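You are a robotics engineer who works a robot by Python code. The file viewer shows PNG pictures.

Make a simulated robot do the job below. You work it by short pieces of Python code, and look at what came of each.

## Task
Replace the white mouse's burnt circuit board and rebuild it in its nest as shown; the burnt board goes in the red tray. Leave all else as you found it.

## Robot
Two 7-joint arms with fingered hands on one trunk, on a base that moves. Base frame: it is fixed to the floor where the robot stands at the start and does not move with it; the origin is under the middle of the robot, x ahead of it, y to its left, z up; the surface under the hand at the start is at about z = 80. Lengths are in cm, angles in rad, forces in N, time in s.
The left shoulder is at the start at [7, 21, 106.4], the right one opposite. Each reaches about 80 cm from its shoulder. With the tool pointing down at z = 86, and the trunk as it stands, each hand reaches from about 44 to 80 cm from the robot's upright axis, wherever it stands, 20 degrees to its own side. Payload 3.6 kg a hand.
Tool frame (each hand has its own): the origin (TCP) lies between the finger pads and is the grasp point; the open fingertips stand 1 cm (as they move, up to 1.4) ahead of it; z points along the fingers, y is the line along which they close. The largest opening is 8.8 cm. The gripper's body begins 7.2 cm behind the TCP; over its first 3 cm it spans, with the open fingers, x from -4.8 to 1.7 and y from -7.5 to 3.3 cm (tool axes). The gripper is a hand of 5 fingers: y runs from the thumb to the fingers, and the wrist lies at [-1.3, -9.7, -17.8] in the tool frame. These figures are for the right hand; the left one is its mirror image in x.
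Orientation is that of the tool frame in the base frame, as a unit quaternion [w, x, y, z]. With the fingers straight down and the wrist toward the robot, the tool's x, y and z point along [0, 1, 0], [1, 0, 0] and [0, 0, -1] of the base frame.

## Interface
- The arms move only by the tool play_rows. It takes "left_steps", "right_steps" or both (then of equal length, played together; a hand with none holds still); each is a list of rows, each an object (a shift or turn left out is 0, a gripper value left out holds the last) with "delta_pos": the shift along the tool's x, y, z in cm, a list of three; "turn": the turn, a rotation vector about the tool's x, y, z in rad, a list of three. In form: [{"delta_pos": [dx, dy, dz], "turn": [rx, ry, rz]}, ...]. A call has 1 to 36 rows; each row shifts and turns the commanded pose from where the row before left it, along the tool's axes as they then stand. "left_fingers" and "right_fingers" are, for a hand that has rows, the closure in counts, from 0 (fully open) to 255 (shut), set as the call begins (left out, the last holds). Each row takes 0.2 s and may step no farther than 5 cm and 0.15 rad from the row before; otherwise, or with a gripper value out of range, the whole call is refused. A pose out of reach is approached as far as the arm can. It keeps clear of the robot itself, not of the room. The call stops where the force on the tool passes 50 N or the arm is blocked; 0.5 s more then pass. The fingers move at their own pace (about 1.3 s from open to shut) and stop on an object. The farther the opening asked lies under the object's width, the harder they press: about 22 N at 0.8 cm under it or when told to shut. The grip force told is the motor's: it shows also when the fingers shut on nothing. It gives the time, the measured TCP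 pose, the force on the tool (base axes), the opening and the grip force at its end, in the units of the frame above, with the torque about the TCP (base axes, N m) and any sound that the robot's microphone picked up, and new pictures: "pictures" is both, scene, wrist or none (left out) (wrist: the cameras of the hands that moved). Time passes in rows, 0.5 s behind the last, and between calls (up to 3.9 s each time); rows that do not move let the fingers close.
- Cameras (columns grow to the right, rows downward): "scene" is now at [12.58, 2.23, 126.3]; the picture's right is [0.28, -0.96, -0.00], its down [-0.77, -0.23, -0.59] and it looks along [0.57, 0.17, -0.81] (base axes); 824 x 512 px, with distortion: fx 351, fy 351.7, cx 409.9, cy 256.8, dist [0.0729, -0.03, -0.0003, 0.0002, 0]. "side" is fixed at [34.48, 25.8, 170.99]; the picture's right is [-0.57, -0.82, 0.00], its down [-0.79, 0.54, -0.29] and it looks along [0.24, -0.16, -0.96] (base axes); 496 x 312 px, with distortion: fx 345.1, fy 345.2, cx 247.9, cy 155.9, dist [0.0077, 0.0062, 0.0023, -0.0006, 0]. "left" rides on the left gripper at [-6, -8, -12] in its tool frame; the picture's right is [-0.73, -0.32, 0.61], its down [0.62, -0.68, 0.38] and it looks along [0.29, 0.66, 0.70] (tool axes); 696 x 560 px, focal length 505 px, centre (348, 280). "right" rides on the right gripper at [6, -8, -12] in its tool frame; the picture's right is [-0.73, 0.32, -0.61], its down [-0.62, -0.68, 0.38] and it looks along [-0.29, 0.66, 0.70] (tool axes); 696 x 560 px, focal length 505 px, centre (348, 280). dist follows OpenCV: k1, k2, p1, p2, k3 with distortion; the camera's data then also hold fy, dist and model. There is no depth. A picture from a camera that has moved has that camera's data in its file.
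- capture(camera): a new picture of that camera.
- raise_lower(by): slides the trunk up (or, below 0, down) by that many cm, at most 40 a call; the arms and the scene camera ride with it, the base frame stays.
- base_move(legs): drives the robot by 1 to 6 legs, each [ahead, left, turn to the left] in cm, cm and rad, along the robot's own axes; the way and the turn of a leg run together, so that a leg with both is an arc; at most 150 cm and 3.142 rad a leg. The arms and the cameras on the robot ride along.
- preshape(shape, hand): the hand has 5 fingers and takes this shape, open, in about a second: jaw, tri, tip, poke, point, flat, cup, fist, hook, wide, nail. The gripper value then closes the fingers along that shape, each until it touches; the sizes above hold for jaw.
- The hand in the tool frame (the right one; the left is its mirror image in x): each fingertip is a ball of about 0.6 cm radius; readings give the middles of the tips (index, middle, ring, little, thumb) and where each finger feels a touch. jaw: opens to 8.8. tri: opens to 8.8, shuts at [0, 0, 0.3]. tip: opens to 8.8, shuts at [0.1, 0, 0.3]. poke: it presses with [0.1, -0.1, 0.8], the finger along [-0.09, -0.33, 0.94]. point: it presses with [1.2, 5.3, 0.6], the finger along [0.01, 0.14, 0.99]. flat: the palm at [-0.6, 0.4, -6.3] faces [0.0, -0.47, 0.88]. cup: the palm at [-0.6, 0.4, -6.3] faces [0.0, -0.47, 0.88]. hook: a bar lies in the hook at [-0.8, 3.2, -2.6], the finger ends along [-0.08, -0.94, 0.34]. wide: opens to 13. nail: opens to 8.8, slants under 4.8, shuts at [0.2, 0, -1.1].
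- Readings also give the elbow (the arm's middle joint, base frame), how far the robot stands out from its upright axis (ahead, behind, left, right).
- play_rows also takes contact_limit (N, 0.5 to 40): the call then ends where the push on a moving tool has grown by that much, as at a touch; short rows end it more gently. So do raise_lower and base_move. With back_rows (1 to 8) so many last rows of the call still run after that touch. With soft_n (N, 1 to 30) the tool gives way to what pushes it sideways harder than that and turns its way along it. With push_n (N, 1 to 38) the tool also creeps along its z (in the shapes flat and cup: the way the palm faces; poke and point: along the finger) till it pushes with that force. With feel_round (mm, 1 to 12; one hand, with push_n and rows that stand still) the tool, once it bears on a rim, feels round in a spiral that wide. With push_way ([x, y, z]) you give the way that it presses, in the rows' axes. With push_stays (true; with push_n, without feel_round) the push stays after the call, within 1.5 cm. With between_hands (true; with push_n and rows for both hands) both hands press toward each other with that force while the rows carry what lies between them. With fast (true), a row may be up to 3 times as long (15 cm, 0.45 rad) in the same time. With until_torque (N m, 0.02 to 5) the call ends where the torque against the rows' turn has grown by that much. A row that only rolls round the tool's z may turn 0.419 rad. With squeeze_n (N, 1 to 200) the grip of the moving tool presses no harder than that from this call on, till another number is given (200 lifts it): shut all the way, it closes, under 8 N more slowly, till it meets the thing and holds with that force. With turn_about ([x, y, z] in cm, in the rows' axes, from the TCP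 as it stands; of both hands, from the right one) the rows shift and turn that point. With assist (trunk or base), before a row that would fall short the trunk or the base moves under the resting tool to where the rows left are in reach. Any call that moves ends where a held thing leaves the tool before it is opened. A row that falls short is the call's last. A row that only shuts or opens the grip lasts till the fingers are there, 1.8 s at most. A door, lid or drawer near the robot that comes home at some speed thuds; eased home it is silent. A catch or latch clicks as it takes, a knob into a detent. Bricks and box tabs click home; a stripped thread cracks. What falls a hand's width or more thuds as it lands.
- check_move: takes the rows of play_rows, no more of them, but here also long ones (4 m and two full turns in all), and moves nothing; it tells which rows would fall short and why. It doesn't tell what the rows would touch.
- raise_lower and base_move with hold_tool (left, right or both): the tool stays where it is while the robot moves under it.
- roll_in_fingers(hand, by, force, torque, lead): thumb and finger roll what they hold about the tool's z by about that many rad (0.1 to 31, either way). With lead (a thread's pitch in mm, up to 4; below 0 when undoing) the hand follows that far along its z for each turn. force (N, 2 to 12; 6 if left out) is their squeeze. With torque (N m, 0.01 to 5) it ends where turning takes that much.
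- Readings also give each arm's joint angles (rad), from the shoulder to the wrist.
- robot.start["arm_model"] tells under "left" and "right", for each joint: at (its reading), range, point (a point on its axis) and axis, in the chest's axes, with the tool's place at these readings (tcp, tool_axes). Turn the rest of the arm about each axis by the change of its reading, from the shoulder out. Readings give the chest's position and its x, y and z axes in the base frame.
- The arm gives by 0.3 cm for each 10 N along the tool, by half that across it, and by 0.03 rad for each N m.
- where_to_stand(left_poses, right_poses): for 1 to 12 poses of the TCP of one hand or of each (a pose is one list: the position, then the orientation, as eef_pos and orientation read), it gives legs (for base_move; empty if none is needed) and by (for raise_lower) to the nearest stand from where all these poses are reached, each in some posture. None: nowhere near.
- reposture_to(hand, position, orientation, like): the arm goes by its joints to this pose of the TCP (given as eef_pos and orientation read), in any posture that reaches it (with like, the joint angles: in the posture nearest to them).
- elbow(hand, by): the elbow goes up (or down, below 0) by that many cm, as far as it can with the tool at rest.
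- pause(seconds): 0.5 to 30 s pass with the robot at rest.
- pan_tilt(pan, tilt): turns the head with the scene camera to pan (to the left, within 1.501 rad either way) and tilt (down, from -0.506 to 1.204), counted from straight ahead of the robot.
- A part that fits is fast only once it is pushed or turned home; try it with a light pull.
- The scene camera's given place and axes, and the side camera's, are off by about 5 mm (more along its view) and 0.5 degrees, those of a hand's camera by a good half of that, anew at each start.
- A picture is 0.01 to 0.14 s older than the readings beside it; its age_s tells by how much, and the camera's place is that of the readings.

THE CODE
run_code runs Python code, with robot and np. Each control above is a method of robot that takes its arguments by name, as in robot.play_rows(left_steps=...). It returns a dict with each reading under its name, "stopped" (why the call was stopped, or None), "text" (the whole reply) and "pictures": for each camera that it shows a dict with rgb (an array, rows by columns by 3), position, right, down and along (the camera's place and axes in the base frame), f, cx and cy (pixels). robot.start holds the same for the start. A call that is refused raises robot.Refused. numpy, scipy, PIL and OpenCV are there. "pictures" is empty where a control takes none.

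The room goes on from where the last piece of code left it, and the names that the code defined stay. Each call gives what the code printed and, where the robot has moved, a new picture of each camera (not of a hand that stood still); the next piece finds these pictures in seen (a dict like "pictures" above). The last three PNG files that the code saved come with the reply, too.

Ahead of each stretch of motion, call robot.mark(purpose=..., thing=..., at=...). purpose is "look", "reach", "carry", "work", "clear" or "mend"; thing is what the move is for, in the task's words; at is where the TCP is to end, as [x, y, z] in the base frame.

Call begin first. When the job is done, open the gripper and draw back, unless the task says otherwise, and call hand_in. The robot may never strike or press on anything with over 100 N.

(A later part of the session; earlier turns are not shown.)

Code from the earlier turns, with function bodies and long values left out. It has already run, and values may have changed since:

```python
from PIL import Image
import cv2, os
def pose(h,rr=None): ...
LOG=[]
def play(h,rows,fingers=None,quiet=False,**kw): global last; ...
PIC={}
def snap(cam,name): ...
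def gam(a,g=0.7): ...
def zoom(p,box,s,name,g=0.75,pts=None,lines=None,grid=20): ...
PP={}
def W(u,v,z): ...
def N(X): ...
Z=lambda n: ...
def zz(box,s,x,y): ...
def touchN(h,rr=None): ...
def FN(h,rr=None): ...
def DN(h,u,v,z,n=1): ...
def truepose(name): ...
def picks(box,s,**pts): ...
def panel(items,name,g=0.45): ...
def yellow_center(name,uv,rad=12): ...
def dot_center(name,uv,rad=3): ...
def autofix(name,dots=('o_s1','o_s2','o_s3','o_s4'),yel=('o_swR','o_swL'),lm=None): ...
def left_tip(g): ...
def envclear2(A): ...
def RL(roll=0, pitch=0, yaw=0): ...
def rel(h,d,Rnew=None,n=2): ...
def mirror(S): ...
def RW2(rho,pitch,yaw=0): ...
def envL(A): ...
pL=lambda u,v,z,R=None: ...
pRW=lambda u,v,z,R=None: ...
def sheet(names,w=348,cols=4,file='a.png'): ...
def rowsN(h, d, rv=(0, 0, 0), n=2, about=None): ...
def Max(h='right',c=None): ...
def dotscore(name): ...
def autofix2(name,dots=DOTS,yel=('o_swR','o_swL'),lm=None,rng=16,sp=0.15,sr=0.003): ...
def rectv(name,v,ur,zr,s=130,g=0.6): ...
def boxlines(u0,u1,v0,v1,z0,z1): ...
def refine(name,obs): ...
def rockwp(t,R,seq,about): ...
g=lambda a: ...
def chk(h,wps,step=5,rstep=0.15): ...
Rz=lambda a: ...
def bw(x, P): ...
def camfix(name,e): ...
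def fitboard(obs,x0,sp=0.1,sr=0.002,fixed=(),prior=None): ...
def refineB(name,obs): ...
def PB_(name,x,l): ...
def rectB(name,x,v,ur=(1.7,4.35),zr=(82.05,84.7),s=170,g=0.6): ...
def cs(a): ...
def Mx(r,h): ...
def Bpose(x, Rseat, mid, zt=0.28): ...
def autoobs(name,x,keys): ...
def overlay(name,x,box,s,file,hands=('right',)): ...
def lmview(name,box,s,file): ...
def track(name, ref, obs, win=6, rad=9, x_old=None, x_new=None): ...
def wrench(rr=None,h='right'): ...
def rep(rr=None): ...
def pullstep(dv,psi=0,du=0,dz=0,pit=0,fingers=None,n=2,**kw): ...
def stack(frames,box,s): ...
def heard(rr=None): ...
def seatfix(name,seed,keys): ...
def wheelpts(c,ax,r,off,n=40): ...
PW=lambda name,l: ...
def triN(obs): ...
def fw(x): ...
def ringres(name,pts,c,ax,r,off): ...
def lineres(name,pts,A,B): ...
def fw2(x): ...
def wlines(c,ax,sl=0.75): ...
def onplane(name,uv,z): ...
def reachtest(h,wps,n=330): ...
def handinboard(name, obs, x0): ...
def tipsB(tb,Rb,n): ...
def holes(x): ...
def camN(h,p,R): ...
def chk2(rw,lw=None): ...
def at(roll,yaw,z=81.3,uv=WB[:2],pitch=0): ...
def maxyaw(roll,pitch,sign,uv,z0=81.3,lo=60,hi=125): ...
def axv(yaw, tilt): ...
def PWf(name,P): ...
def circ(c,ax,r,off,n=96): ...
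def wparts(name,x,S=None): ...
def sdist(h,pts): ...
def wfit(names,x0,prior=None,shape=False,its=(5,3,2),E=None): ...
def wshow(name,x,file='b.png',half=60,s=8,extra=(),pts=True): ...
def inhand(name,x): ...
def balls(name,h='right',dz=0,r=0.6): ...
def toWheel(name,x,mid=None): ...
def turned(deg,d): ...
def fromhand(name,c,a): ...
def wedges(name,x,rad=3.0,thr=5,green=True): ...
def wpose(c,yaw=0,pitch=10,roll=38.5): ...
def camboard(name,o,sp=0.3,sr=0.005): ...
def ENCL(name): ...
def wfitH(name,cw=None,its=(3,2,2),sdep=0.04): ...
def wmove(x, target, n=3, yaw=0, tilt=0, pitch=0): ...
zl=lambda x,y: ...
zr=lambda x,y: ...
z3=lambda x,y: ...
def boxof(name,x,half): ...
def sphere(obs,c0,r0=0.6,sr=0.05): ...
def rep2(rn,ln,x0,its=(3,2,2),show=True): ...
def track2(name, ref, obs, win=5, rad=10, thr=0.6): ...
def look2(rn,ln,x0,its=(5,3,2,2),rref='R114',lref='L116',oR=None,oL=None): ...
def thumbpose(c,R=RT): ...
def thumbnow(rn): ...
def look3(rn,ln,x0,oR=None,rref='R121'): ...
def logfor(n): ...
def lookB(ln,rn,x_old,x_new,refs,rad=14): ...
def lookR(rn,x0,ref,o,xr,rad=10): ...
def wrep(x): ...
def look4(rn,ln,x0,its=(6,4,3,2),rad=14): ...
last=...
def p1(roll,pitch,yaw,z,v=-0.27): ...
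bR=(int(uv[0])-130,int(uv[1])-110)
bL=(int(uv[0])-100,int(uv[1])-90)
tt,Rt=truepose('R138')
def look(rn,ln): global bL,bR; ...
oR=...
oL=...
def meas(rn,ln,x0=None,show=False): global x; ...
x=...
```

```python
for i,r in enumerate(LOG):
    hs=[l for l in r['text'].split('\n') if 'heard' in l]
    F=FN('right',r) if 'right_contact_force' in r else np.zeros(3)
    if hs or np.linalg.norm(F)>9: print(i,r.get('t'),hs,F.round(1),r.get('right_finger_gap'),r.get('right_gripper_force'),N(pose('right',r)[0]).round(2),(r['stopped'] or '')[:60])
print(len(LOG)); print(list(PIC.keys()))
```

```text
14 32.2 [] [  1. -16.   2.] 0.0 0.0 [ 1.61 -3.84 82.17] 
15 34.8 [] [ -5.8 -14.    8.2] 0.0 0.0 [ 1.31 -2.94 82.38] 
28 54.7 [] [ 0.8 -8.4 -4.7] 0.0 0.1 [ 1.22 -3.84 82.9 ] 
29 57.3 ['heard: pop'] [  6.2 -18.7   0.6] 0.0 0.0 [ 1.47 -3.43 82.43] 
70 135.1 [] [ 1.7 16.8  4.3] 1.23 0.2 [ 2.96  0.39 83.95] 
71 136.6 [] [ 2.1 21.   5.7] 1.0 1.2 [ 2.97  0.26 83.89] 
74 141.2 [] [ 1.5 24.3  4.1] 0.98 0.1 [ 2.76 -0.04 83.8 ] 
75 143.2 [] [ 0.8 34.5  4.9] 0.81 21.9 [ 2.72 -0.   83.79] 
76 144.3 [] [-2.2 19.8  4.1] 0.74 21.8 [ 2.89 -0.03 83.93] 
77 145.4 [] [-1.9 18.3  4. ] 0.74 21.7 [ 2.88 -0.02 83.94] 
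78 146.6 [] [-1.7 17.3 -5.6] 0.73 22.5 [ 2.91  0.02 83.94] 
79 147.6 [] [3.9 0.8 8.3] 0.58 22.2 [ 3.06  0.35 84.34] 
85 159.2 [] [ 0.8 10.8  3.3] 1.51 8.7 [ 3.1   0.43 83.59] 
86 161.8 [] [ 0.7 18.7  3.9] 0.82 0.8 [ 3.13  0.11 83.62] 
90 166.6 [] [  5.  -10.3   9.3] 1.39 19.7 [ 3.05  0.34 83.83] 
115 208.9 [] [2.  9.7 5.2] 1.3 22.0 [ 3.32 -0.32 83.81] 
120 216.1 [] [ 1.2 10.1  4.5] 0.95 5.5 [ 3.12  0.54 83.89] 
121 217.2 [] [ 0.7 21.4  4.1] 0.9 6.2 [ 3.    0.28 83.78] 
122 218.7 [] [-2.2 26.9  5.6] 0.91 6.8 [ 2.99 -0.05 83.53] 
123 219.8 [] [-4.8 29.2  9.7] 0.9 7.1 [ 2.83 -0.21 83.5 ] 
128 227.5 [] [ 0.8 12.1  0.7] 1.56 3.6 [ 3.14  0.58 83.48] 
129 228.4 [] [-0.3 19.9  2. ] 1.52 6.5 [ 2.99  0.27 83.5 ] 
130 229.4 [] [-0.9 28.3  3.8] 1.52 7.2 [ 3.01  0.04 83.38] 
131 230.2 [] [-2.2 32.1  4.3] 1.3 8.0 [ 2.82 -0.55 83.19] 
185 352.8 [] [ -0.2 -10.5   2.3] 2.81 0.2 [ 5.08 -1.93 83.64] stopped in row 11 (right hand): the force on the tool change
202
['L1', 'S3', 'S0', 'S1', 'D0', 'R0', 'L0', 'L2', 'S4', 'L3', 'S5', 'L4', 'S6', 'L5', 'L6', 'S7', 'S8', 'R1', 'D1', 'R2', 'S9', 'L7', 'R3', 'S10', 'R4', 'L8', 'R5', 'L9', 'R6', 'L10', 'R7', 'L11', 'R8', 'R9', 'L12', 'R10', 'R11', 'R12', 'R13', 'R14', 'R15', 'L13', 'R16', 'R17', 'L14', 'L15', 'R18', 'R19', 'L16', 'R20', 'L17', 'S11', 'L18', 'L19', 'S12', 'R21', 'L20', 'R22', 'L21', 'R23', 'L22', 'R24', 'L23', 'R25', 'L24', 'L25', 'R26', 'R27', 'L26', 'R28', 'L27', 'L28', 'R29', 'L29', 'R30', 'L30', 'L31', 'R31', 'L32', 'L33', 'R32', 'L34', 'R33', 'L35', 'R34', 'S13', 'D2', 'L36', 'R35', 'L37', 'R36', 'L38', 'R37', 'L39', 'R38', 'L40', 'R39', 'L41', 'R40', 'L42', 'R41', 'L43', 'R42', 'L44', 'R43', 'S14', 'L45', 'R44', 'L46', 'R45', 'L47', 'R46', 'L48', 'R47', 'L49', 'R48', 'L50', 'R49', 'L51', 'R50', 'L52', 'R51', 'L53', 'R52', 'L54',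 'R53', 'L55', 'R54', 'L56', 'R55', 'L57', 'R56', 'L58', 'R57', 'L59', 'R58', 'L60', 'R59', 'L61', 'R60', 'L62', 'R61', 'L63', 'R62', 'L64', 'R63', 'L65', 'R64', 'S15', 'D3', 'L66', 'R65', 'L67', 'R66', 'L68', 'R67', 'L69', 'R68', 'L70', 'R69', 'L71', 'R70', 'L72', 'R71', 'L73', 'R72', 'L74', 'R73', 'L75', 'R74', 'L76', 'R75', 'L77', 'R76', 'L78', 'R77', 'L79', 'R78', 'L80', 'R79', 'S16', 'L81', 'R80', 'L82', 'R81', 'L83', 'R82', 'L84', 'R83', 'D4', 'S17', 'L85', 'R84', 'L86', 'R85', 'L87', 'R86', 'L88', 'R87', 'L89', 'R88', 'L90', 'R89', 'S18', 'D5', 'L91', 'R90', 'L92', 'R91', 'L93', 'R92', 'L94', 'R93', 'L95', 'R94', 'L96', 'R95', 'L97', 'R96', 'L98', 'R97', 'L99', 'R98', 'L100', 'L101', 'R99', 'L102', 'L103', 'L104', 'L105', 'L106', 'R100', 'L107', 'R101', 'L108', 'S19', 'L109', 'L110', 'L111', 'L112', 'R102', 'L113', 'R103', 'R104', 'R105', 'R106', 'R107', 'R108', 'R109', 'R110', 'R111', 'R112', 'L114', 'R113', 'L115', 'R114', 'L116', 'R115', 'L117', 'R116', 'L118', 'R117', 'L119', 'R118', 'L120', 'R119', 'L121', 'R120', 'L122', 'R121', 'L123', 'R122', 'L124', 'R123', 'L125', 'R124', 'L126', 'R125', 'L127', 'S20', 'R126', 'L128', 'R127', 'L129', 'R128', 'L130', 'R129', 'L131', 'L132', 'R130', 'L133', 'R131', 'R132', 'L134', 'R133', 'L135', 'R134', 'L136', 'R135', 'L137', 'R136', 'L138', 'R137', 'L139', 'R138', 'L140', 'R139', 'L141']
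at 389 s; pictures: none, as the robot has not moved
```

```python
names=[k for k in PIC if k[0]=='S']
ims=[]
for k in names:
    im=Image.fromarray(PIC[k]['rgb']).resize((275,171)); 
    from PIL import ImageDraw
    ImageDraw.Draw(im).text((3,3),k,fill=(255,0,0)); ims.append(im)
M=Image.new('RGB',(275*5,171*5))
for i,im in enumerate(ims): M.paste(im,((i%5)*275,(i//5)*171))
M.save('a.png')
for i in range(126,140):
    r=LOG[i];print(i,r.get('t'),FN('right',r).round(1),r.get('right_finger_gap'),r.get('right_gripper_force'),N(pose('right',r)[0]).round(2),FN('left',r).round(1),(r['stopped'] or '')[:90])
```

```text
126 225.0 [ 0.7  0.1 -0.2] 1.49 4.4 [ 3.23  0.95 83.64] [-6.7 -0.1 13.7] stopped in row 4 (right hand): the force on the tool changed by as much as was asked; the 
127 226.1 [0.9 3.9 0.7] 1.55 2.9 [ 3.22  0.8  83.53] [-5.9 -1.1 13.8] 
128 227.5 [ 0.8 12.1  0.7] 1.56 3.6 [ 3.14  0.58 83.48] [-6.4 -3.  14.1] 
129 228.4 [-0.3 19.9  2. ] 1.52 6.5 [ 2.99  0.27 83.5 ] [-7.1 -4.3 14.5] 
130 229.4 [-0.9 28.3  3.8] 1.52 7.2 [ 3.01  0.04 83.38] [-6.6 -5.3 14.9] 
131 230.2 [-2.2 32.1  4.3] 1.3 8.0 [ 2.82 -0.55 83.19] [-7.3 -4.6 14.6] 
132 231.8 [-1.3 -0.7  2.4] 0.97 3.0 [ 3.14  0.2  83.56] [-6.4  2.6 12.5] 
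133 233.6 [-0.8  0.5 -0.1] 3.36 0.0 [ 3.11 -0.36 83.72] [-5.1  0.3 13.1] 
134 241.2 [-0.2  0.3  0.5] 3.3 0.0 [ 2.97 -0.09 83.78] [-6.9  0.7 13.1] 
135 249.4 [1.4 0.3 0.9] 1.86 6.3 [ 3.1   0.07 83.69] [-6.4  0.3 13.3] 
136 251.2 [-0.1 -0.5  0.2] 1.99 8.9 [ 3.04 -0.38 84.55] [-6.1  0.7 12.9] 
137 253.4 [-1.  -0.1 -0.4] 0.57 0.1 [  2.67 -10.93  86.47] [-0.8 -0.4  0.2] stopped in row 8 (right hand): the held thing left the tool; the commanded pose is now the
138 254.7 [-0.7  0.4 -1. ] 0.0 7.7 [  2.69 -10.9   86.57] [-0.8  0.   0.7] 
139 257.4 [ 0.3 -0.1  0.1] 0.0 8.1 [  2.69 -10.89  86.57] [-0.9  0.3  0.6]
at 389 s; pictures: a.png
```

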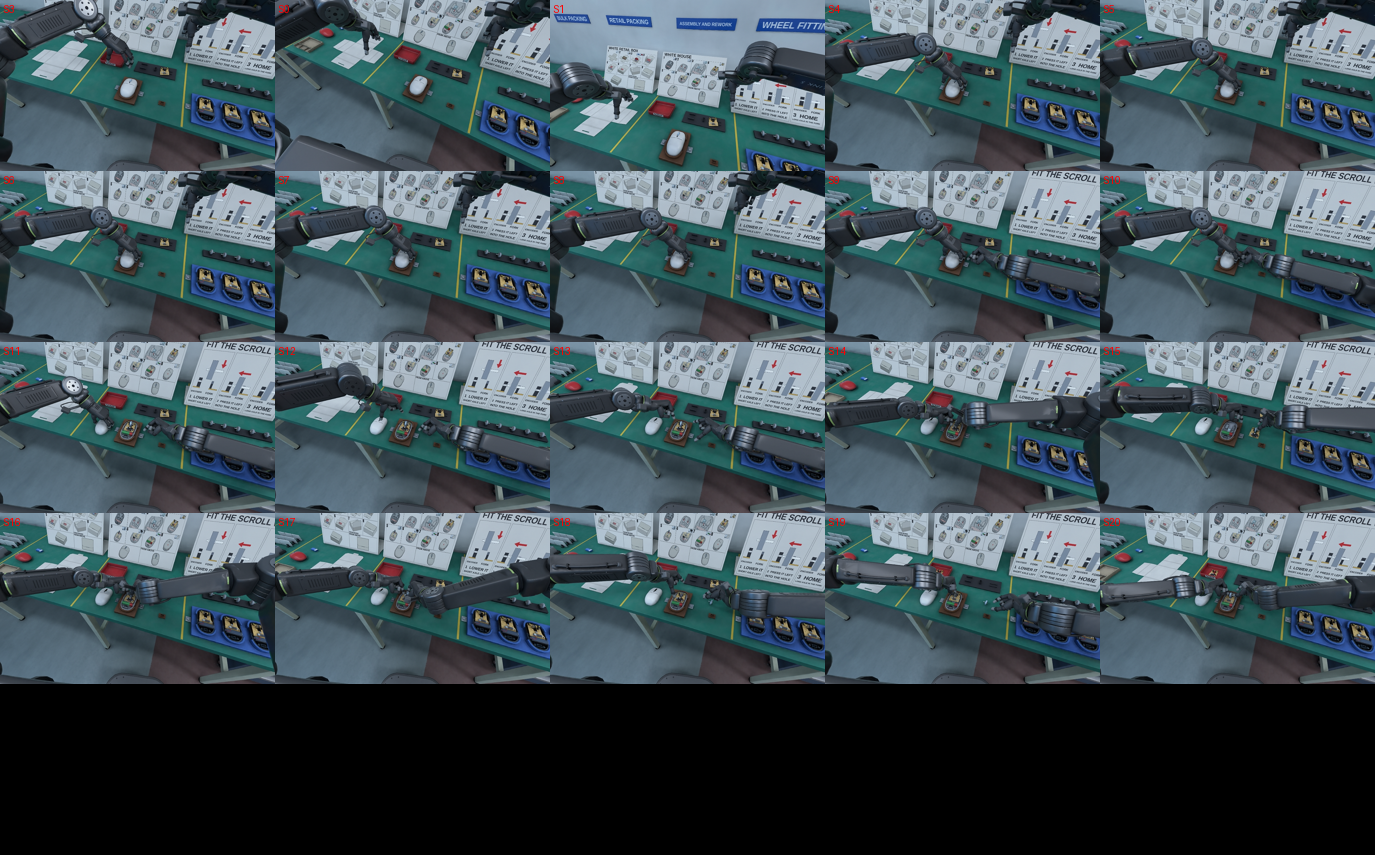

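```python
ks=['S9','S10','S11','S12','S13','S18','S19','S20']
p=PIC['S12']
K=np.array([[351,0,409.9],[0,351.7,256.8],[0,0,1]]);dist=np.array([0.0729,-0.03,-0.0003,0.0002,0])
ref=cv2.resize(PIC['S12']['rgb'][0:250,540:824],None,fx=4,fy=4,interpolation=cv2.INTER_CUBIC).astype(np.float32)
acc=ref.copy();n=1
for k in ks:
    if k=='S12': continue
    im=cv2.resize(PIC[k]['rgb'][0:250,540:824],None,fx=4,fy=4,interpolation=cv2.INTER_CUBIC).astype(np.float32)
    w=np.eye(2,3,dtype=np.float32)
    m=np.zeros(ref.shape[:2],np.uint8);m[100:750,150:]=1
    try:
        _,w=cv2.findTransformECC(ref.mean(2),im.mean(2),w,cv2.MOTION_AFFINE,(3,100,1e-5),m,5)
        acc+=cv2.warpAffine(im,w,(ref.shape[1],ref.shape[0]),flags=cv2.INTER_CUBIC+cv2.WARP_INVERSE_MAP);n+=1
    except Exception as e: print(k,'fail')
A=acc/n
Image.fromarray(np.clip(A,0,255).astype(np.uint8)).save('a.png')
```

```text
at 389 s; pictures: a.png
```

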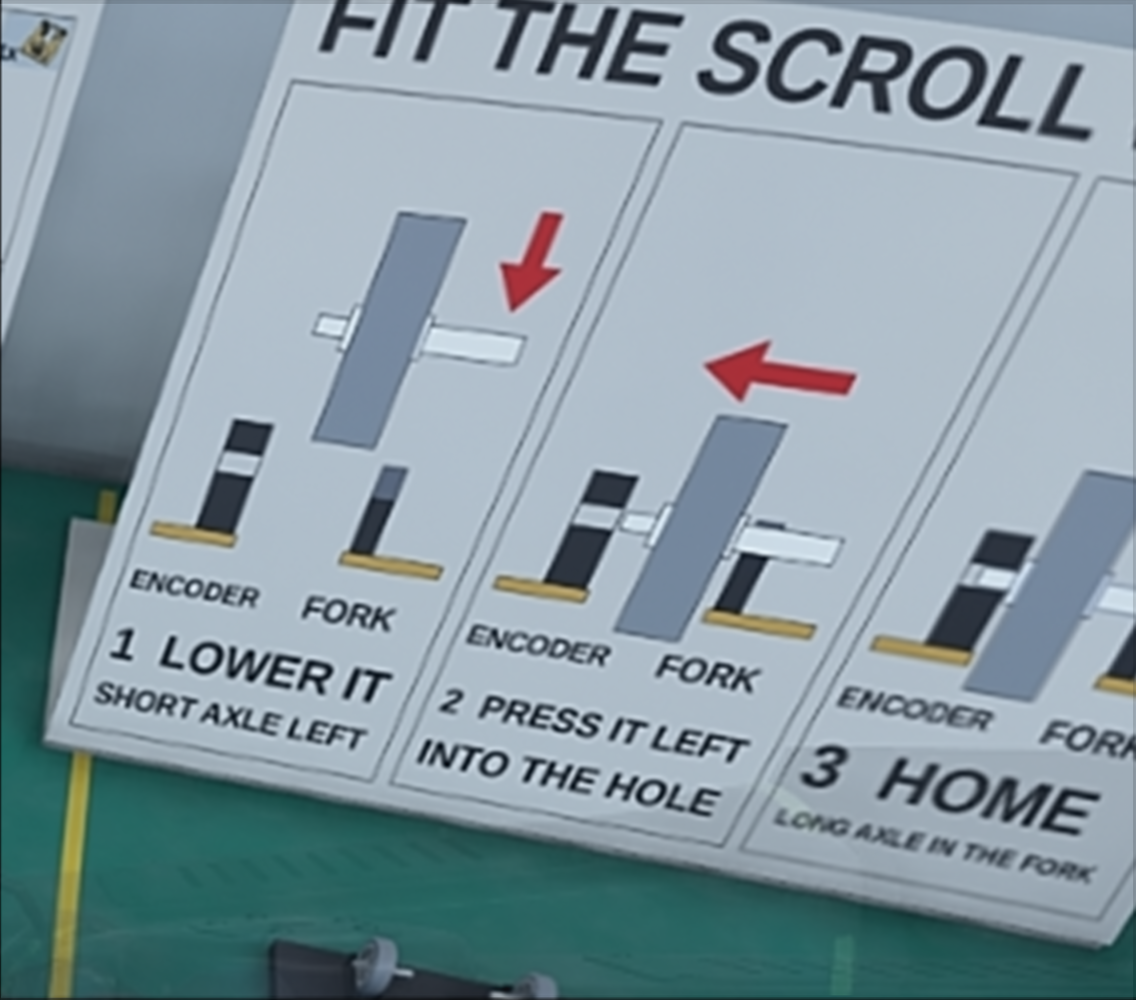

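```python
for k in PIC:
    if k[0]=='R' and 70<=int(k[1:])<=139 and 'right_pose' in PIC[k]:
        t,R=PIC[k]['right_pose']
        js=[i for i,r in enumerate(LOG) if 'right_eef_pos' in r and np.linalg.norm(np.array(r['right_eef_pos'])-t)<0.06]
        print(k,N(t).round(2),js, k in PP)
for i in range(165,202):
    r=LOG[i];print(i,r.get('t'),FN('right',r).round(1),r.get('right_finger_gap'),r.get('right_gripper_force'),N(pose('right',r)[0]).round(2),FN('left',r).round(1),[a for a,_,_ in touchN('right',r)],(r['stopped'] or '')[:20])
```

```text
R70 [ 3.32 -0.32 83.81] [115] False
R71 [ 3.42 -1.2  84.01] [116] False
R72 [ 2.92  0.87 83.73] [117] False
R73 [ 3.12  1.08 83.64] [118] False
R74 [ 3.26  0.84 83.82] [119] False
R75 [ 3.12  0.54 83.89] [120] False
R76 [ 3.    0.28 83.78] [121] False
R77 [ 2.99 -0.05 83.53] [122] False
R78 [ 2.83 -0.21 83.5 ] [123] False
R79 [ 3.15  0.48 83.77] [124] False
R80 [ 3.23  0.95 83.64] [126] False
R81 [ 3.14  0.58 83.48] [128] False
R82 [ 2.99  0.27 83.5 ] [129] False
R83 [ 2.82 -0.55 83.19] [131] False
R84 [ 3.14  0.2  83.56] [132] False
R85 [ 3.11 -0.36 83.72] [133] True
R86 [ 2.97 -0.09 83.78] [134] True
R87 [ 3.1   0.07 83.69] [135] False
R88 [ 3.04 -0.38 84.55] [136] True
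R89 [  2.69 -10.9   86.57] [138, 139, 140, 141, 142, 143, 144, 145, 146, 147, 148, 149] False
R90 [  2.69 -10.9   86.57] [138, 139, 140, 141, 142, 143, 144, 145, 146, 147, 148, 149] False
R91 [  2.69 -10.89  86.57] [138, 139, 140, 141, 142, 143, 144, 145, 146, 147, 148, 149] False
R92 [  2.68 -10.94  86.58] [138, 139, 140, 141, 142, 143, 144, 145, 146, 147, 148, 149] False
R93 [  2.69 -10.89  86.58] [138, 139, 140, 141, 142, 143, 144, 145, 146, 147, 148, 149] True
R94 [  2.69 -10.91  86.57] [138, 139, 140, 141, 142, 143, 144, 145, 146, 147, 148, 149] True
R95 [  2.69 -10.9   86.56] [138, 139, 140, 141, 142, 143, 144, 145, 146, 147, 148, 149] True
R96 [  2.69 -10.91  86.57] [138, 139, 140, 141, 142, 143, 144, 145, 146, 147, 148, 149] True
R97 [  2.69 -10.91  86.57] [138, 139, 140, 141, 142, 143, 144, 145, 146, 147, 148, 149] False
R98 [  2.69 -10.9   86.57] [138, 139, 140, 141, 142, 143, 144, 145, 146, 147, 148, 149] False
R99 [  0.28 -17.47  86.51] [150, 151, 152, 153] False
R100 [  0.31 -17.37  86.5 ] [154, 155, 156, 157, 158, 159] False
R101 [  0.31 -17.36  86.51] [154, 155, 156, 157, 158, 159] False
R102 [  0.31 -17.36  86.5 ] [154, 155, 156, 157, 158, 159] True
R103 [  4.47 -14.33  84.25] [160] True
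R104 [  4.6  -14.45  81.44] [161, 162] True
R105 [  4.6  -14.45  81.46] [161, 162] True
R106 [  6.04 -15.38  82.01] [163] True
R107 [  6.05 -15.26  84.23] [165] True
R108 [  5.64 -15.45  84.09] [166] True
R109 [  5.68 -15.27  81.43] [167] True
R110 [  5.38 -15.21  81.37] [168] True
R111 [  5.33 -15.41  82.37] [169] True
R112 [ 3.02 -2.7  85.5 ] [170] True
R113 [ 3.33 -0.63 85.04] [172] True
R114 [ 3.13 -0.35 84.28] [173, 174, 175] True
R115 [ 3.1  -0.32 84.29] [173, 174, 175] True
R116 [ 3.15 -0.57 83.74] [176] True
R117 [ 3.17 -0.39 83.74] [177] True
R118 [ 3.17 -0.11 83.85] [178] True
R119 [ 3.16  0.11 83.81] [179] True
R120 [ 3.16  0.01 83.77] [89, 180] True
R121 [ 3.2  -2.77 85.37] [182] True
R122 [ 5.01 -2.74 84.47] [183] True
R123 [ 5.03 -2.21 83.49] [184] True
R124 [ 5.08 -1.93 83.64] [185] True
R125 [ 5.21 -2.01 83.61] [186, 187] True
R126 [ 5.21 -1.98 83.62] [186, 187] True
R127 [ 4.8  -2.19 83.43] [188] True
R128 [ 4.57 -0.95 83.19] [189] True
R129 [ 5.25 -2.58 83.51] [190] True
R130 [ 5.26 -2.82 83.38] [191, 192, 193, 194, 195] True
R131 [ 5.27 -2.83 83.37] [191, 192, 193, 194, 195] True
R132 [ 5.27 -2.83 83.37] [191, 192, 193, 194, 195] True
R133 [ 5.27 -2.84 83.37] [191, 192, 193, 194, 195] True
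R134 [ 5.27 -2.83 83.36] [191, 192, 193, 194, 195] True
R135 [ 5.43 -1.96 83.94] [196] True
R136 [ 5.59 -1.77 83.88] [197] True
R137 [ 3.12 -0.11 85.22] [198] True
R138 [ 3.23 -0.08 83.91] [199] True
R139 [ 3.19 -0.11 83.72] [200, 201] True
165 307.3 [-0.5  0.7 -0.4] 3.49 0.0 [  6.05 -15.26  84.23] [0.3 0.4 0.8] [] 
166 312.7 [-1.1  0.4 -0.4] 3.49 0.1 [  5.64 -15.45  84.09] [-0.5 -0.5 -0.7] [] 
167 314.5 [ 0.6  0.2 -1.3] 3.49 0.0 [  5.68 -15.27  81.43] [-0.7 -1.   1. ] [] 
168 316.3 [-0.1  0.1  0.2] 2.12 4.1 [  5.38 -15.21  81.37] [0.2 0.5 0.2] [0, 4] 
169 317.5 [-1.1  0.2  0.3] 2.04 5.5 [  5.33 -15.41  82.37] [-0.1  0.9  0.6] [0, 4] 
170 323.0 [ 0.3 -0.6  0.3] 1.97 5.0 [ 3.02 -2.7  85.5 ] [-0.4 -0.1 -0.1] [0, 4] 
171 324.6 [-0.3 -0.3  0.5] 1.89 4.8 [ 3.21 -2.6  85.38] [-0.9  0.  -0.3] [0, 4] 
172 326.4 [0.1 0.9 0. ] 1.89 4.7 [ 3.33 -0.63 85.04] [ 0.1 -0.3 -0.1] [0, 4] 
173 327.9 [-0.4 -0.5  0.3] 1.89 5.1 [ 3.13 -0.35 84.28] [0.2 0.6 0.2] [0, 4] 
174 329.2 [0.1 0.2 0.2] 1.97 5.0 [ 3.14 -0.34 84.28] [-0.6 -0.4 -0.9] [0, 4] stopped in row 4 (le
175 330.3 [ 0.1  0.1 -0.1] 2.02 4.5 [ 3.1  -0.32 84.29] [0.4 1.4 6.5] [0, 4] 
176 332.0 [-0.8 -0.6  0.4] 1.95 4.0 [ 3.15 -0.57 83.74] [1.7 3.1 6.5] [0, 4] 
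177 334.3 [ 0.7 -1.   1.1] 1.94 3.6 [ 3.17 -0.39 83.74] [-0.9  3.2  5.8] [0, 4] 
178 336.4 [ 0.7 -3.6  1. ] 1.85 8.4 [ 3.17 -0.11 83.85] [-1.5  5.3  8.3] [0, 4] stopped in row 8 (ri
179 339.4 [-1.1 -7.6  2.4] 1.68 17.9 [ 3.16  0.11 83.81] [0.9 3.9 6.8] [0, 4] stopped in row 12 (r
180 341.0 [-0.2 -4.2  2.2] 1.64 17.8 [ 3.16  0.01 83.77] [1.2 3.5 8.3] [0, 4] 
181 342.0 [-1.5 -2.2  1.1] 1.64 18.1 [ 3.22 -0.24 83.79] [2.1 4.2 3.6] [0, 4] 
182 345.9 [ 0.1 -0.7  0. ] 2.81 0.0 [ 3.2  -2.77 85.37] [7.6 8.1 4.7] [] 
183 347.1 [ 0.  -0.7 -0.5] 2.81 0.1 [ 5.01 -2.74 84.47] [8.  7.5 6.2] [] 
184 349.7 [-0.2 -2.2  1.6] 2.56 0.0 [ 5.03 -2.21 83.49] [8.4 8.7 5.3] [4] stopped in row 10 (r
185 352.8 [ -0.2 -10.5   2.3] 2.81 0.2 [ 5.08 -1.93 83.64] [ 8.4 11.   5.1] [4] stopped in row 11 (r
186 355.1 [ 1.1 -7.4 -0.3] 2.65 0.0 [ 5.21 -2.01 83.61] [5.9 6.  0.7] [4] stopped in row 9 (ri
187 355.7 [ 0.9 -6.9 -0.3] 2.79 0.0 [ 5.21 -1.98 83.62] [5.7 4.7 1. ] [4] 
188 358.2 [ 0.2 -0.2  0.1] 2.88 0.0 [ 4.8  -2.19 83.43] [4.9 0.6 4.9] [] 
189 361.3 [-5.3 -5.   2.8] 2.91 0.1 [ 4.57 -0.95 83.19] [ 6.2 18.2  7.1] [0, 4] 
190 364.4 [-1.1 -0.3 -0.1] 3.83 0.0 [ 5.25 -2.58 83.51] [7.6 5.5 6.7] [] 
191 366.6 [0.9 0.6 0.7] 3.83 0.0 [ 5.26 -2.82 83.38] [-0.3  0.5  0.5] [] 
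192 369.1 [ 0.6  0.7 -0.4] 3.83 0.2 [ 5.27 -2.83 83.37] [-0.1  0.3 -0.4] [] 
193 370.6 [ 0.5 -0.   0.6] 3.83 0.0 [ 5.27 -2.83 83.37] [ 0.2 -0.2 -0.2] [] 
194 372.9 [-0.3  0.1  0.3] 3.83 0.0 [ 5.27 -2.84 83.37] [0.6 1.  1.4] [] stopped in row 7 (le
195 374.3 [-0.5 -0.1 -0.1] 3.83 0.1 [ 5.27 -2.83 83.36] [2.6 0.9 2.3] [] 
196 377.0 [0.3 0.2 0.3] 3.83 0.1 [ 5.43 -1.96 83.94] [-0.2 -0.5  0. ] [] 
197 378.6 [-0.6 -0.1  0.6] 3.83 0.0 [ 5.59 -1.77 83.88] [ 0.1 -0.4  1.3] [4] 
198 383.3 [-0.4  0.2 -0.3] 3.83 0.1 [ 3.12 -0.11 85.22] [-1.2 -0.4  0.3] [] 
199 385.1 [-0.   0.3  0.4] 2.88 0.0 [ 3.23 -0.08 83.91] [ 0.1 -0.2  0.1] [] 
200 385.8 [-0.3  0.6  0.5] 2.88 0.0 [ 3.22 -0.08 83.75] [-0.1 -0.3  0. ] [] 
201 388.7 [ 0.7 -0.   0.4] 1.69 5.8 [ 3.19 -0.11 83.72] [-0.  -0.1  0. ] [0, 4]
at 389 s; pictures: none, as the robot has not moved
```

```python
def tile(names,file,half=60,s=3.8,cols=3,c=(3,0,83.3)):
    ims=[]
    for k in names:
        uv=PWf(k,[c])[0];b=(int(uv[0])-half,int(uv[1])-half,int(uv[0])+half,int(uv[1])+half)
        im=Image.fromarray(gam(PIC[k]['rgb'],0.7)).crop(b).resize((int(2*half*s),)*2,Image.BICUBIC);ImageDraw.Draw(im).text((3,3),k,fill=(255,0,0));ims.append(im)
    w=ims[0].width;M=Image.new('RGB',(w*cols,w*((len(ims)+cols-1)//cols)))
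    for i,im in enumerate(ims): M.paste(im,((i%cols)*w,(i//cols)*w))
    M.save(file)
tile(['R80','R81','R82','R83','R84','R85'],'a.png');tile(['L81','L82','L83','L84','L85','L86'],'b.png');tile(['R123','R124','R125','L125','L126','L127'],'c.png')
```

```text
at 389 s; pictures: a.png, b.png, c.png
```

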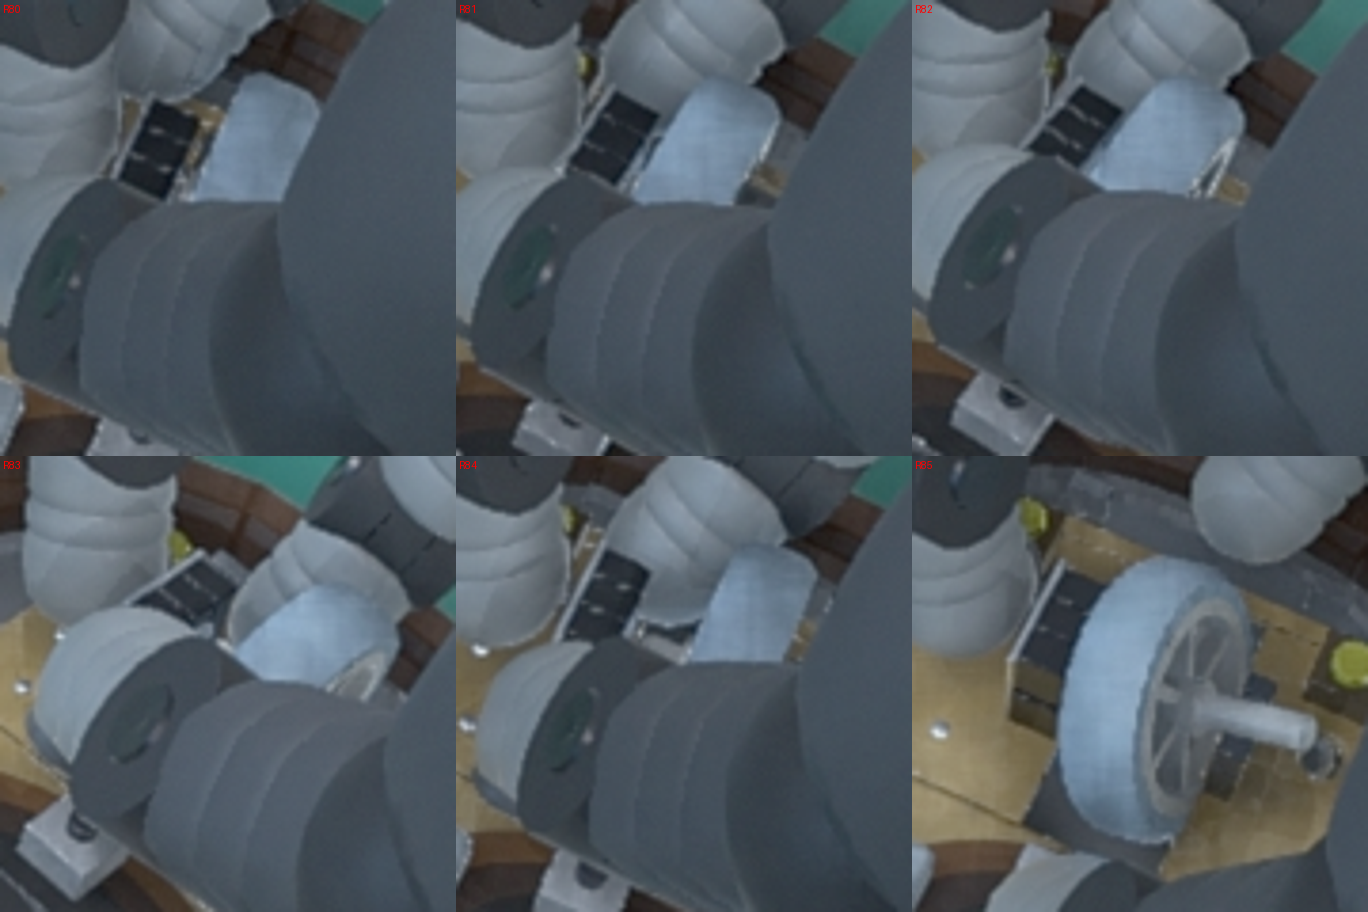

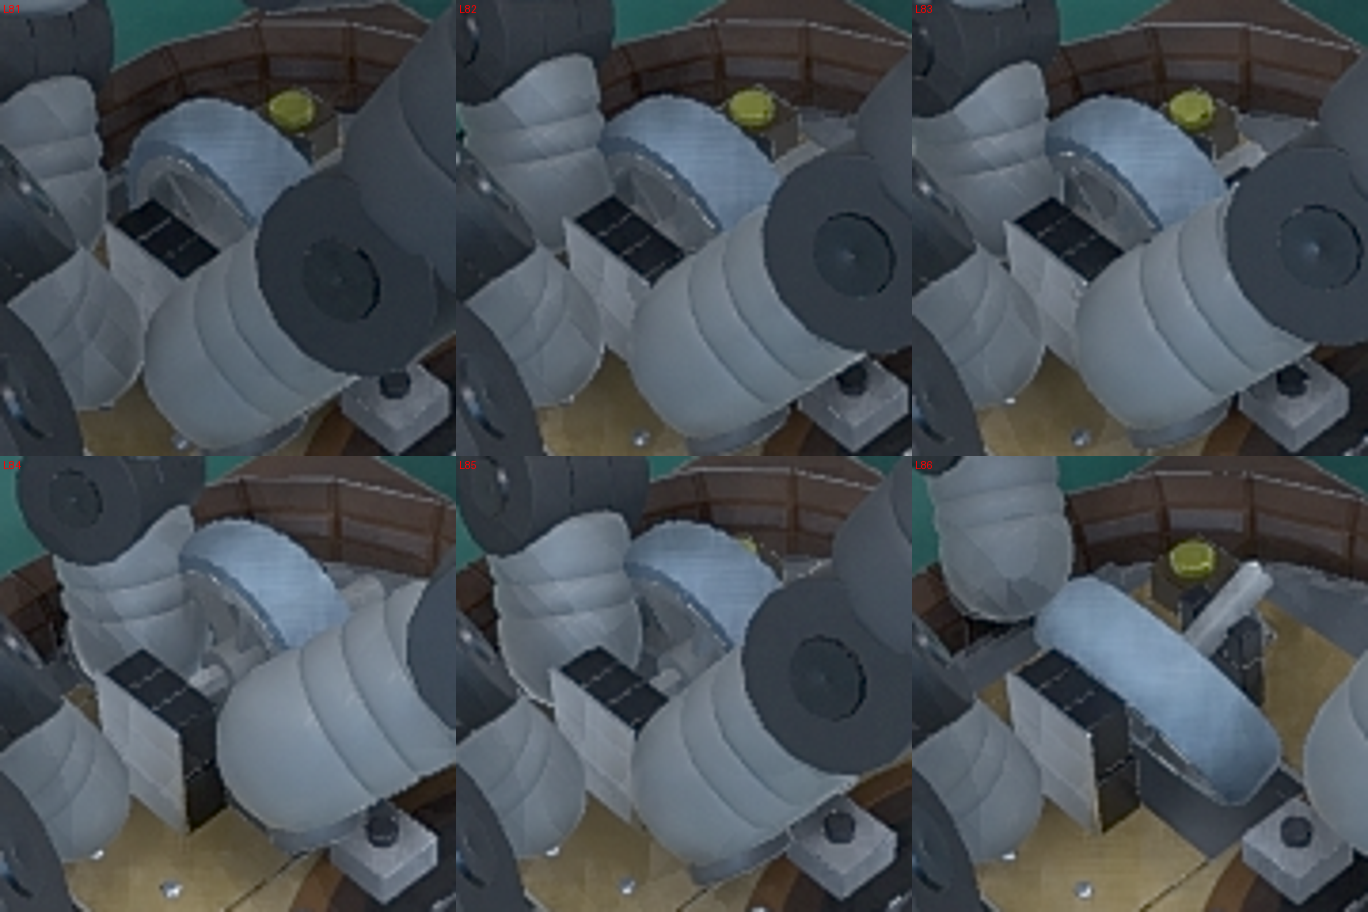

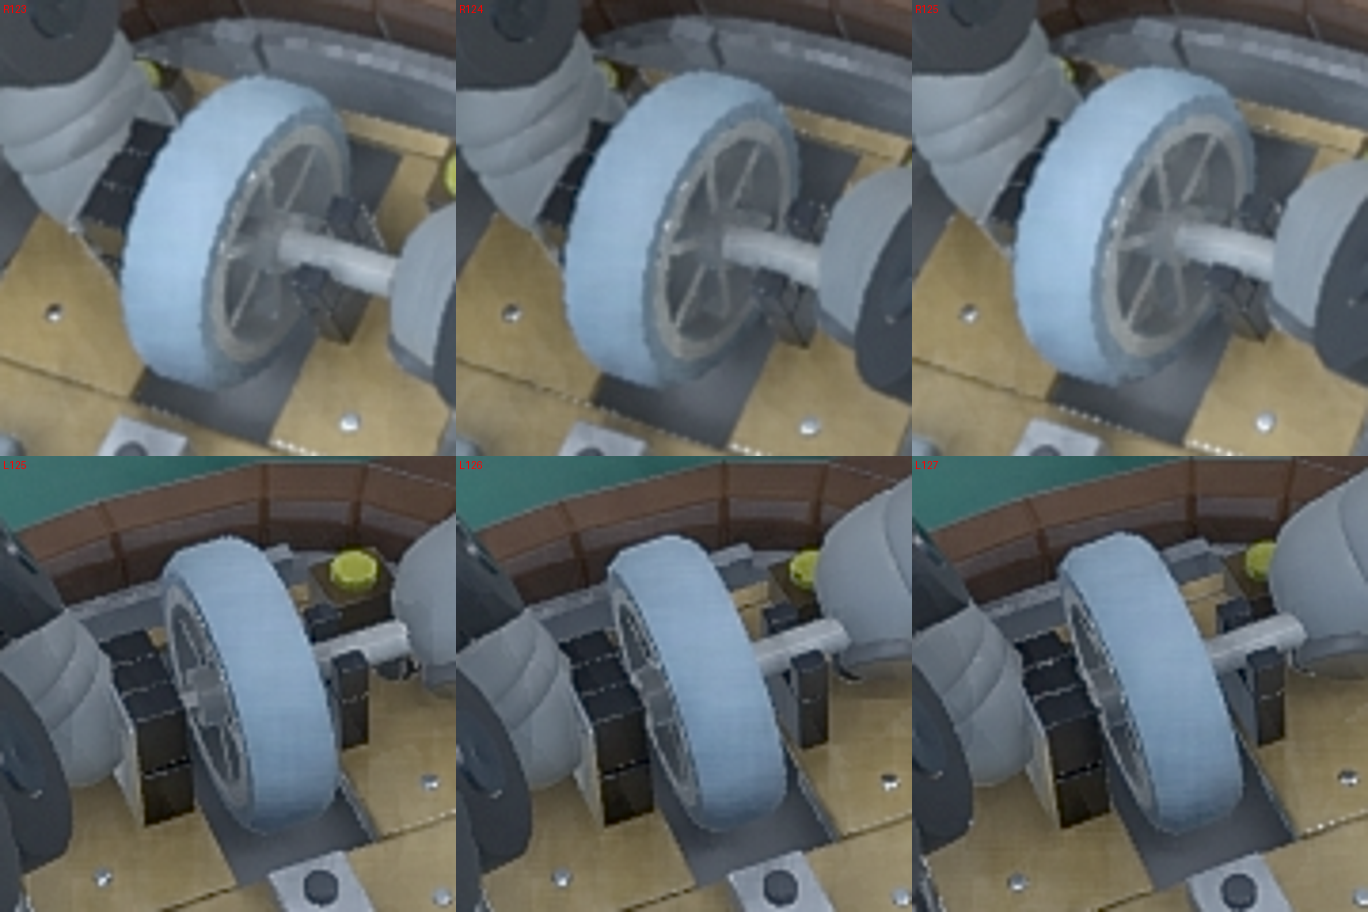

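```python
robot.mark(purpose='mend',thing='wheel',at=[float(a) for a in pose('right')[0]])
play('right',Z(4),176,quiet=True); rep()
look('R140','L142');meas('R140','L142',[3.035,-0.08,83.3,0,0])
```

```text
F [0.1 0.2 0.3] Mmid [-2.4  2.6 -1. ] gap 2.54 grip 0.1 I [ 3.25  1.84 83.34] T [ 3.24 -2.23 83.2 ] | touch [] | L [0.1 0.  0.1] [] None
(194, 256) (422, 222)
R140 [ 0.13 -0.09 -0.06] [-0.02  0.47  0.59] {'l1': [-0.1, -0.3], 'l2': [0.2, 0.3], 'l3': [-0.2, -0.1], 'dpi': [0.3, -0.1], 's1': [-0.5, -0.3], 's2': [-0.2, -0.5], 's4': [0.0, 0.4], 'stL': [0.1, 0.5], 'stR': [0.3, 0.3]}
L142 [ 0.11  0.26 -0.06] [-0.39  0.15  0.31] {'l0': [0.3, -0.5], 'l1': [-0.1, -0.2], 'l2': [0.3, -0.0], 'l3': [0.6, -0.0], 'dpi': [-0.1, 0.1], 's1': [-0.0, 0.0], 's2': [-0.2, -0.0], 's4': [0.0, -0.2], 's3': [0.1, -0.2], 'stL': [-0.1, 0.2], 'stR': [-0.3, 0.4], 'RR': [0.1, 0.0], 'RL': [-0.5, 0.4]}
wheel [ 3.08 -0.02 83.25 -0.63  2.78] sd [0.01 0.01 0.01 0.43 0.57] rms px 1.1 {'R140': {'t': 33, 'l': 8, 's': 0}, 'L142': {'t': 23, 'l': 10, 's': 0}}
 tip-hole [ 0.05  0.18 -0.01] at fork [ 3.07 -0.85 83.21] inhand (array([0.13, 0.13, 0.45]), array([-0.02,  1.  , -0.  ]))
  tip [ 3.09  0.71 83.29] end [ 3.06 -1.37 83.19] at fork [ 3.07 -0.85 83.21]
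TCP [ 3.17 -0.17 83.71]
at 391 s; pictures: scene, right, side, a.png, b.png
```

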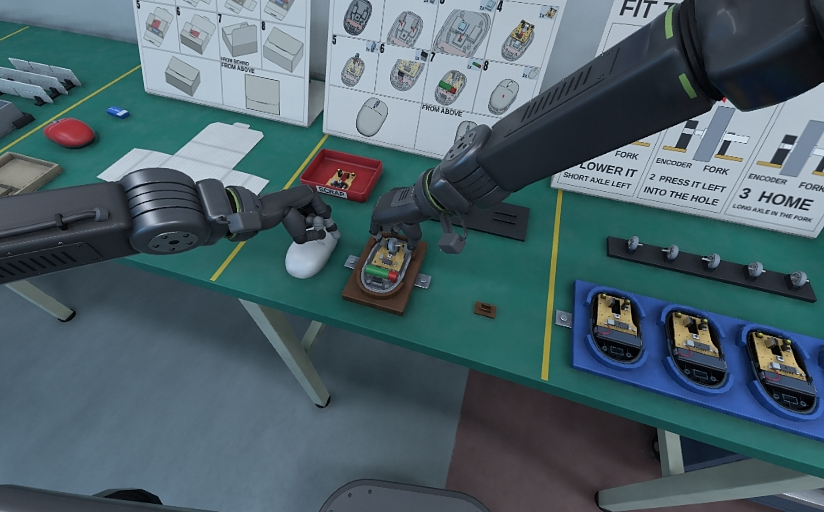

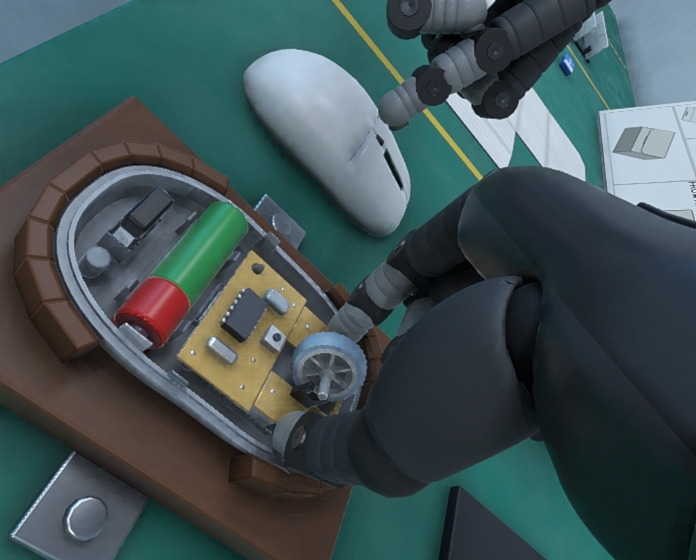

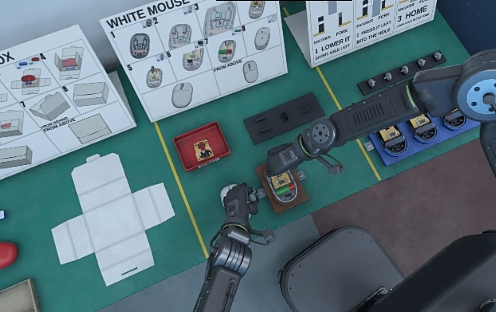

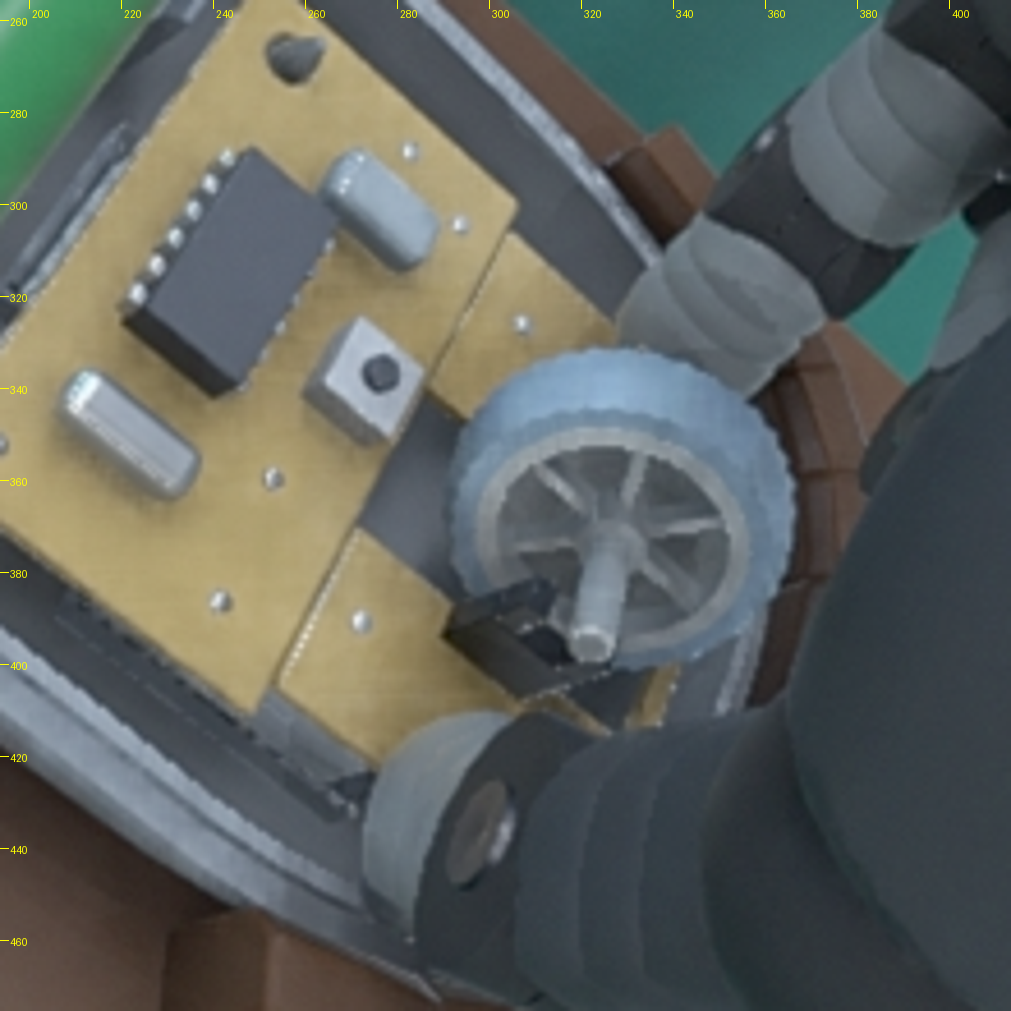

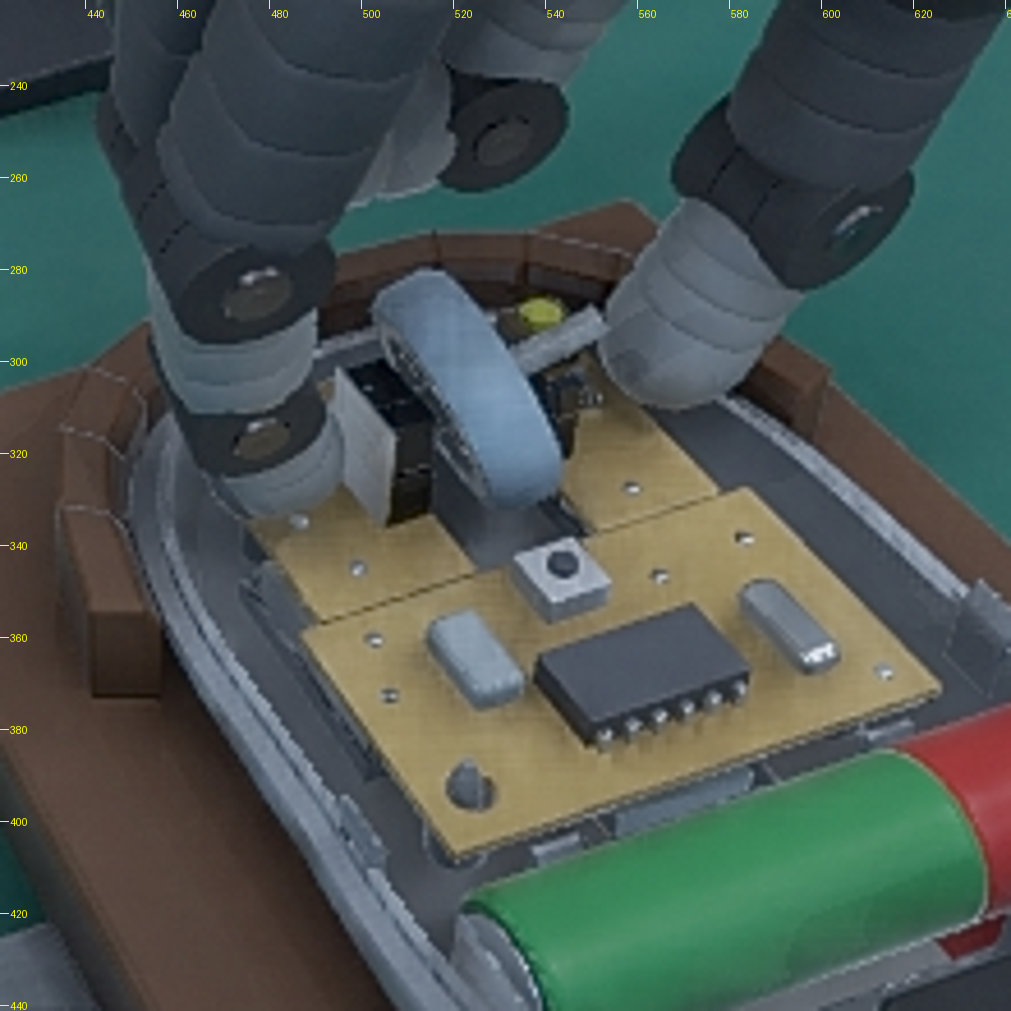

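```python
x=wfit(['R140','L142'],[3.03,-0.02,83.56,0,-22],its=(6,4,3,2));wrep(x)
wshow('L142',x,'a.png',half=55,s=8.5,extra=ENCL('L142'),pts=False);wshow('R140',x,'b.png',half=55,s=8.5,extra=ENCL('R140'),pts=False)
ax=axv(x[3],x[4]);dn=np.array([0,0,-1.])+ax*ax[2];dn/=np.linalg.norm(dn)
for r_,w_ in ((1.12,0.25),(1.07,0.32),(0.8,0.32),(0.5,0.32)): print(r_,(x[:3]+dn*r_-ax*w_).round(2),(x[:3]-dn*r_+ax*w_).round(2))
tt,Rt=truepose('R140')
print(last['right_fingertips'])
print([N(tt+Rt@np.array(last['right_fingertips'][i])).round(2) for i in (0,4)])
```

```text
wheel [  2.99  -0.03  83.58  -3.43 -19.13] sd [0.   0.   0.   0.24 0.23] rms px 0.37 {'R140': {'t': 90, 'l': 0, 's': 0}, 'L142': {'t': 57, 'l': 34, 's': 1}}
  tip [ 3.03  0.66 83.34] end [ 2.91 -1.31 84.02] at fork [ 2.94 -0.85 83.86]
1.12 [ 2.95 -0.63 82.6 ] [ 3.02  0.57 84.55]
1.07 [ 2.95 -0.68 82.67] [ 3.03  0.62 84.48]
0.8 [ 2.95 -0.59 82.92] [ 3.02  0.53 84.23]
0.5 [ 2.96 -0.5  83.21] [ 3.01  0.44 83.94]
[[0.01, 1.98, 0.41], [-0.75, -0.33, -3.95], [-2.13, -0.54, -4.68], [-3.05, -0.7, -5.28], [0.03, -2.09, 0.35]]
[array([ 3.17,  1.83, 83.38]), array([ 3.19, -2.24, 83.27])]
at 391 s; pictures: a.png, b.png
```

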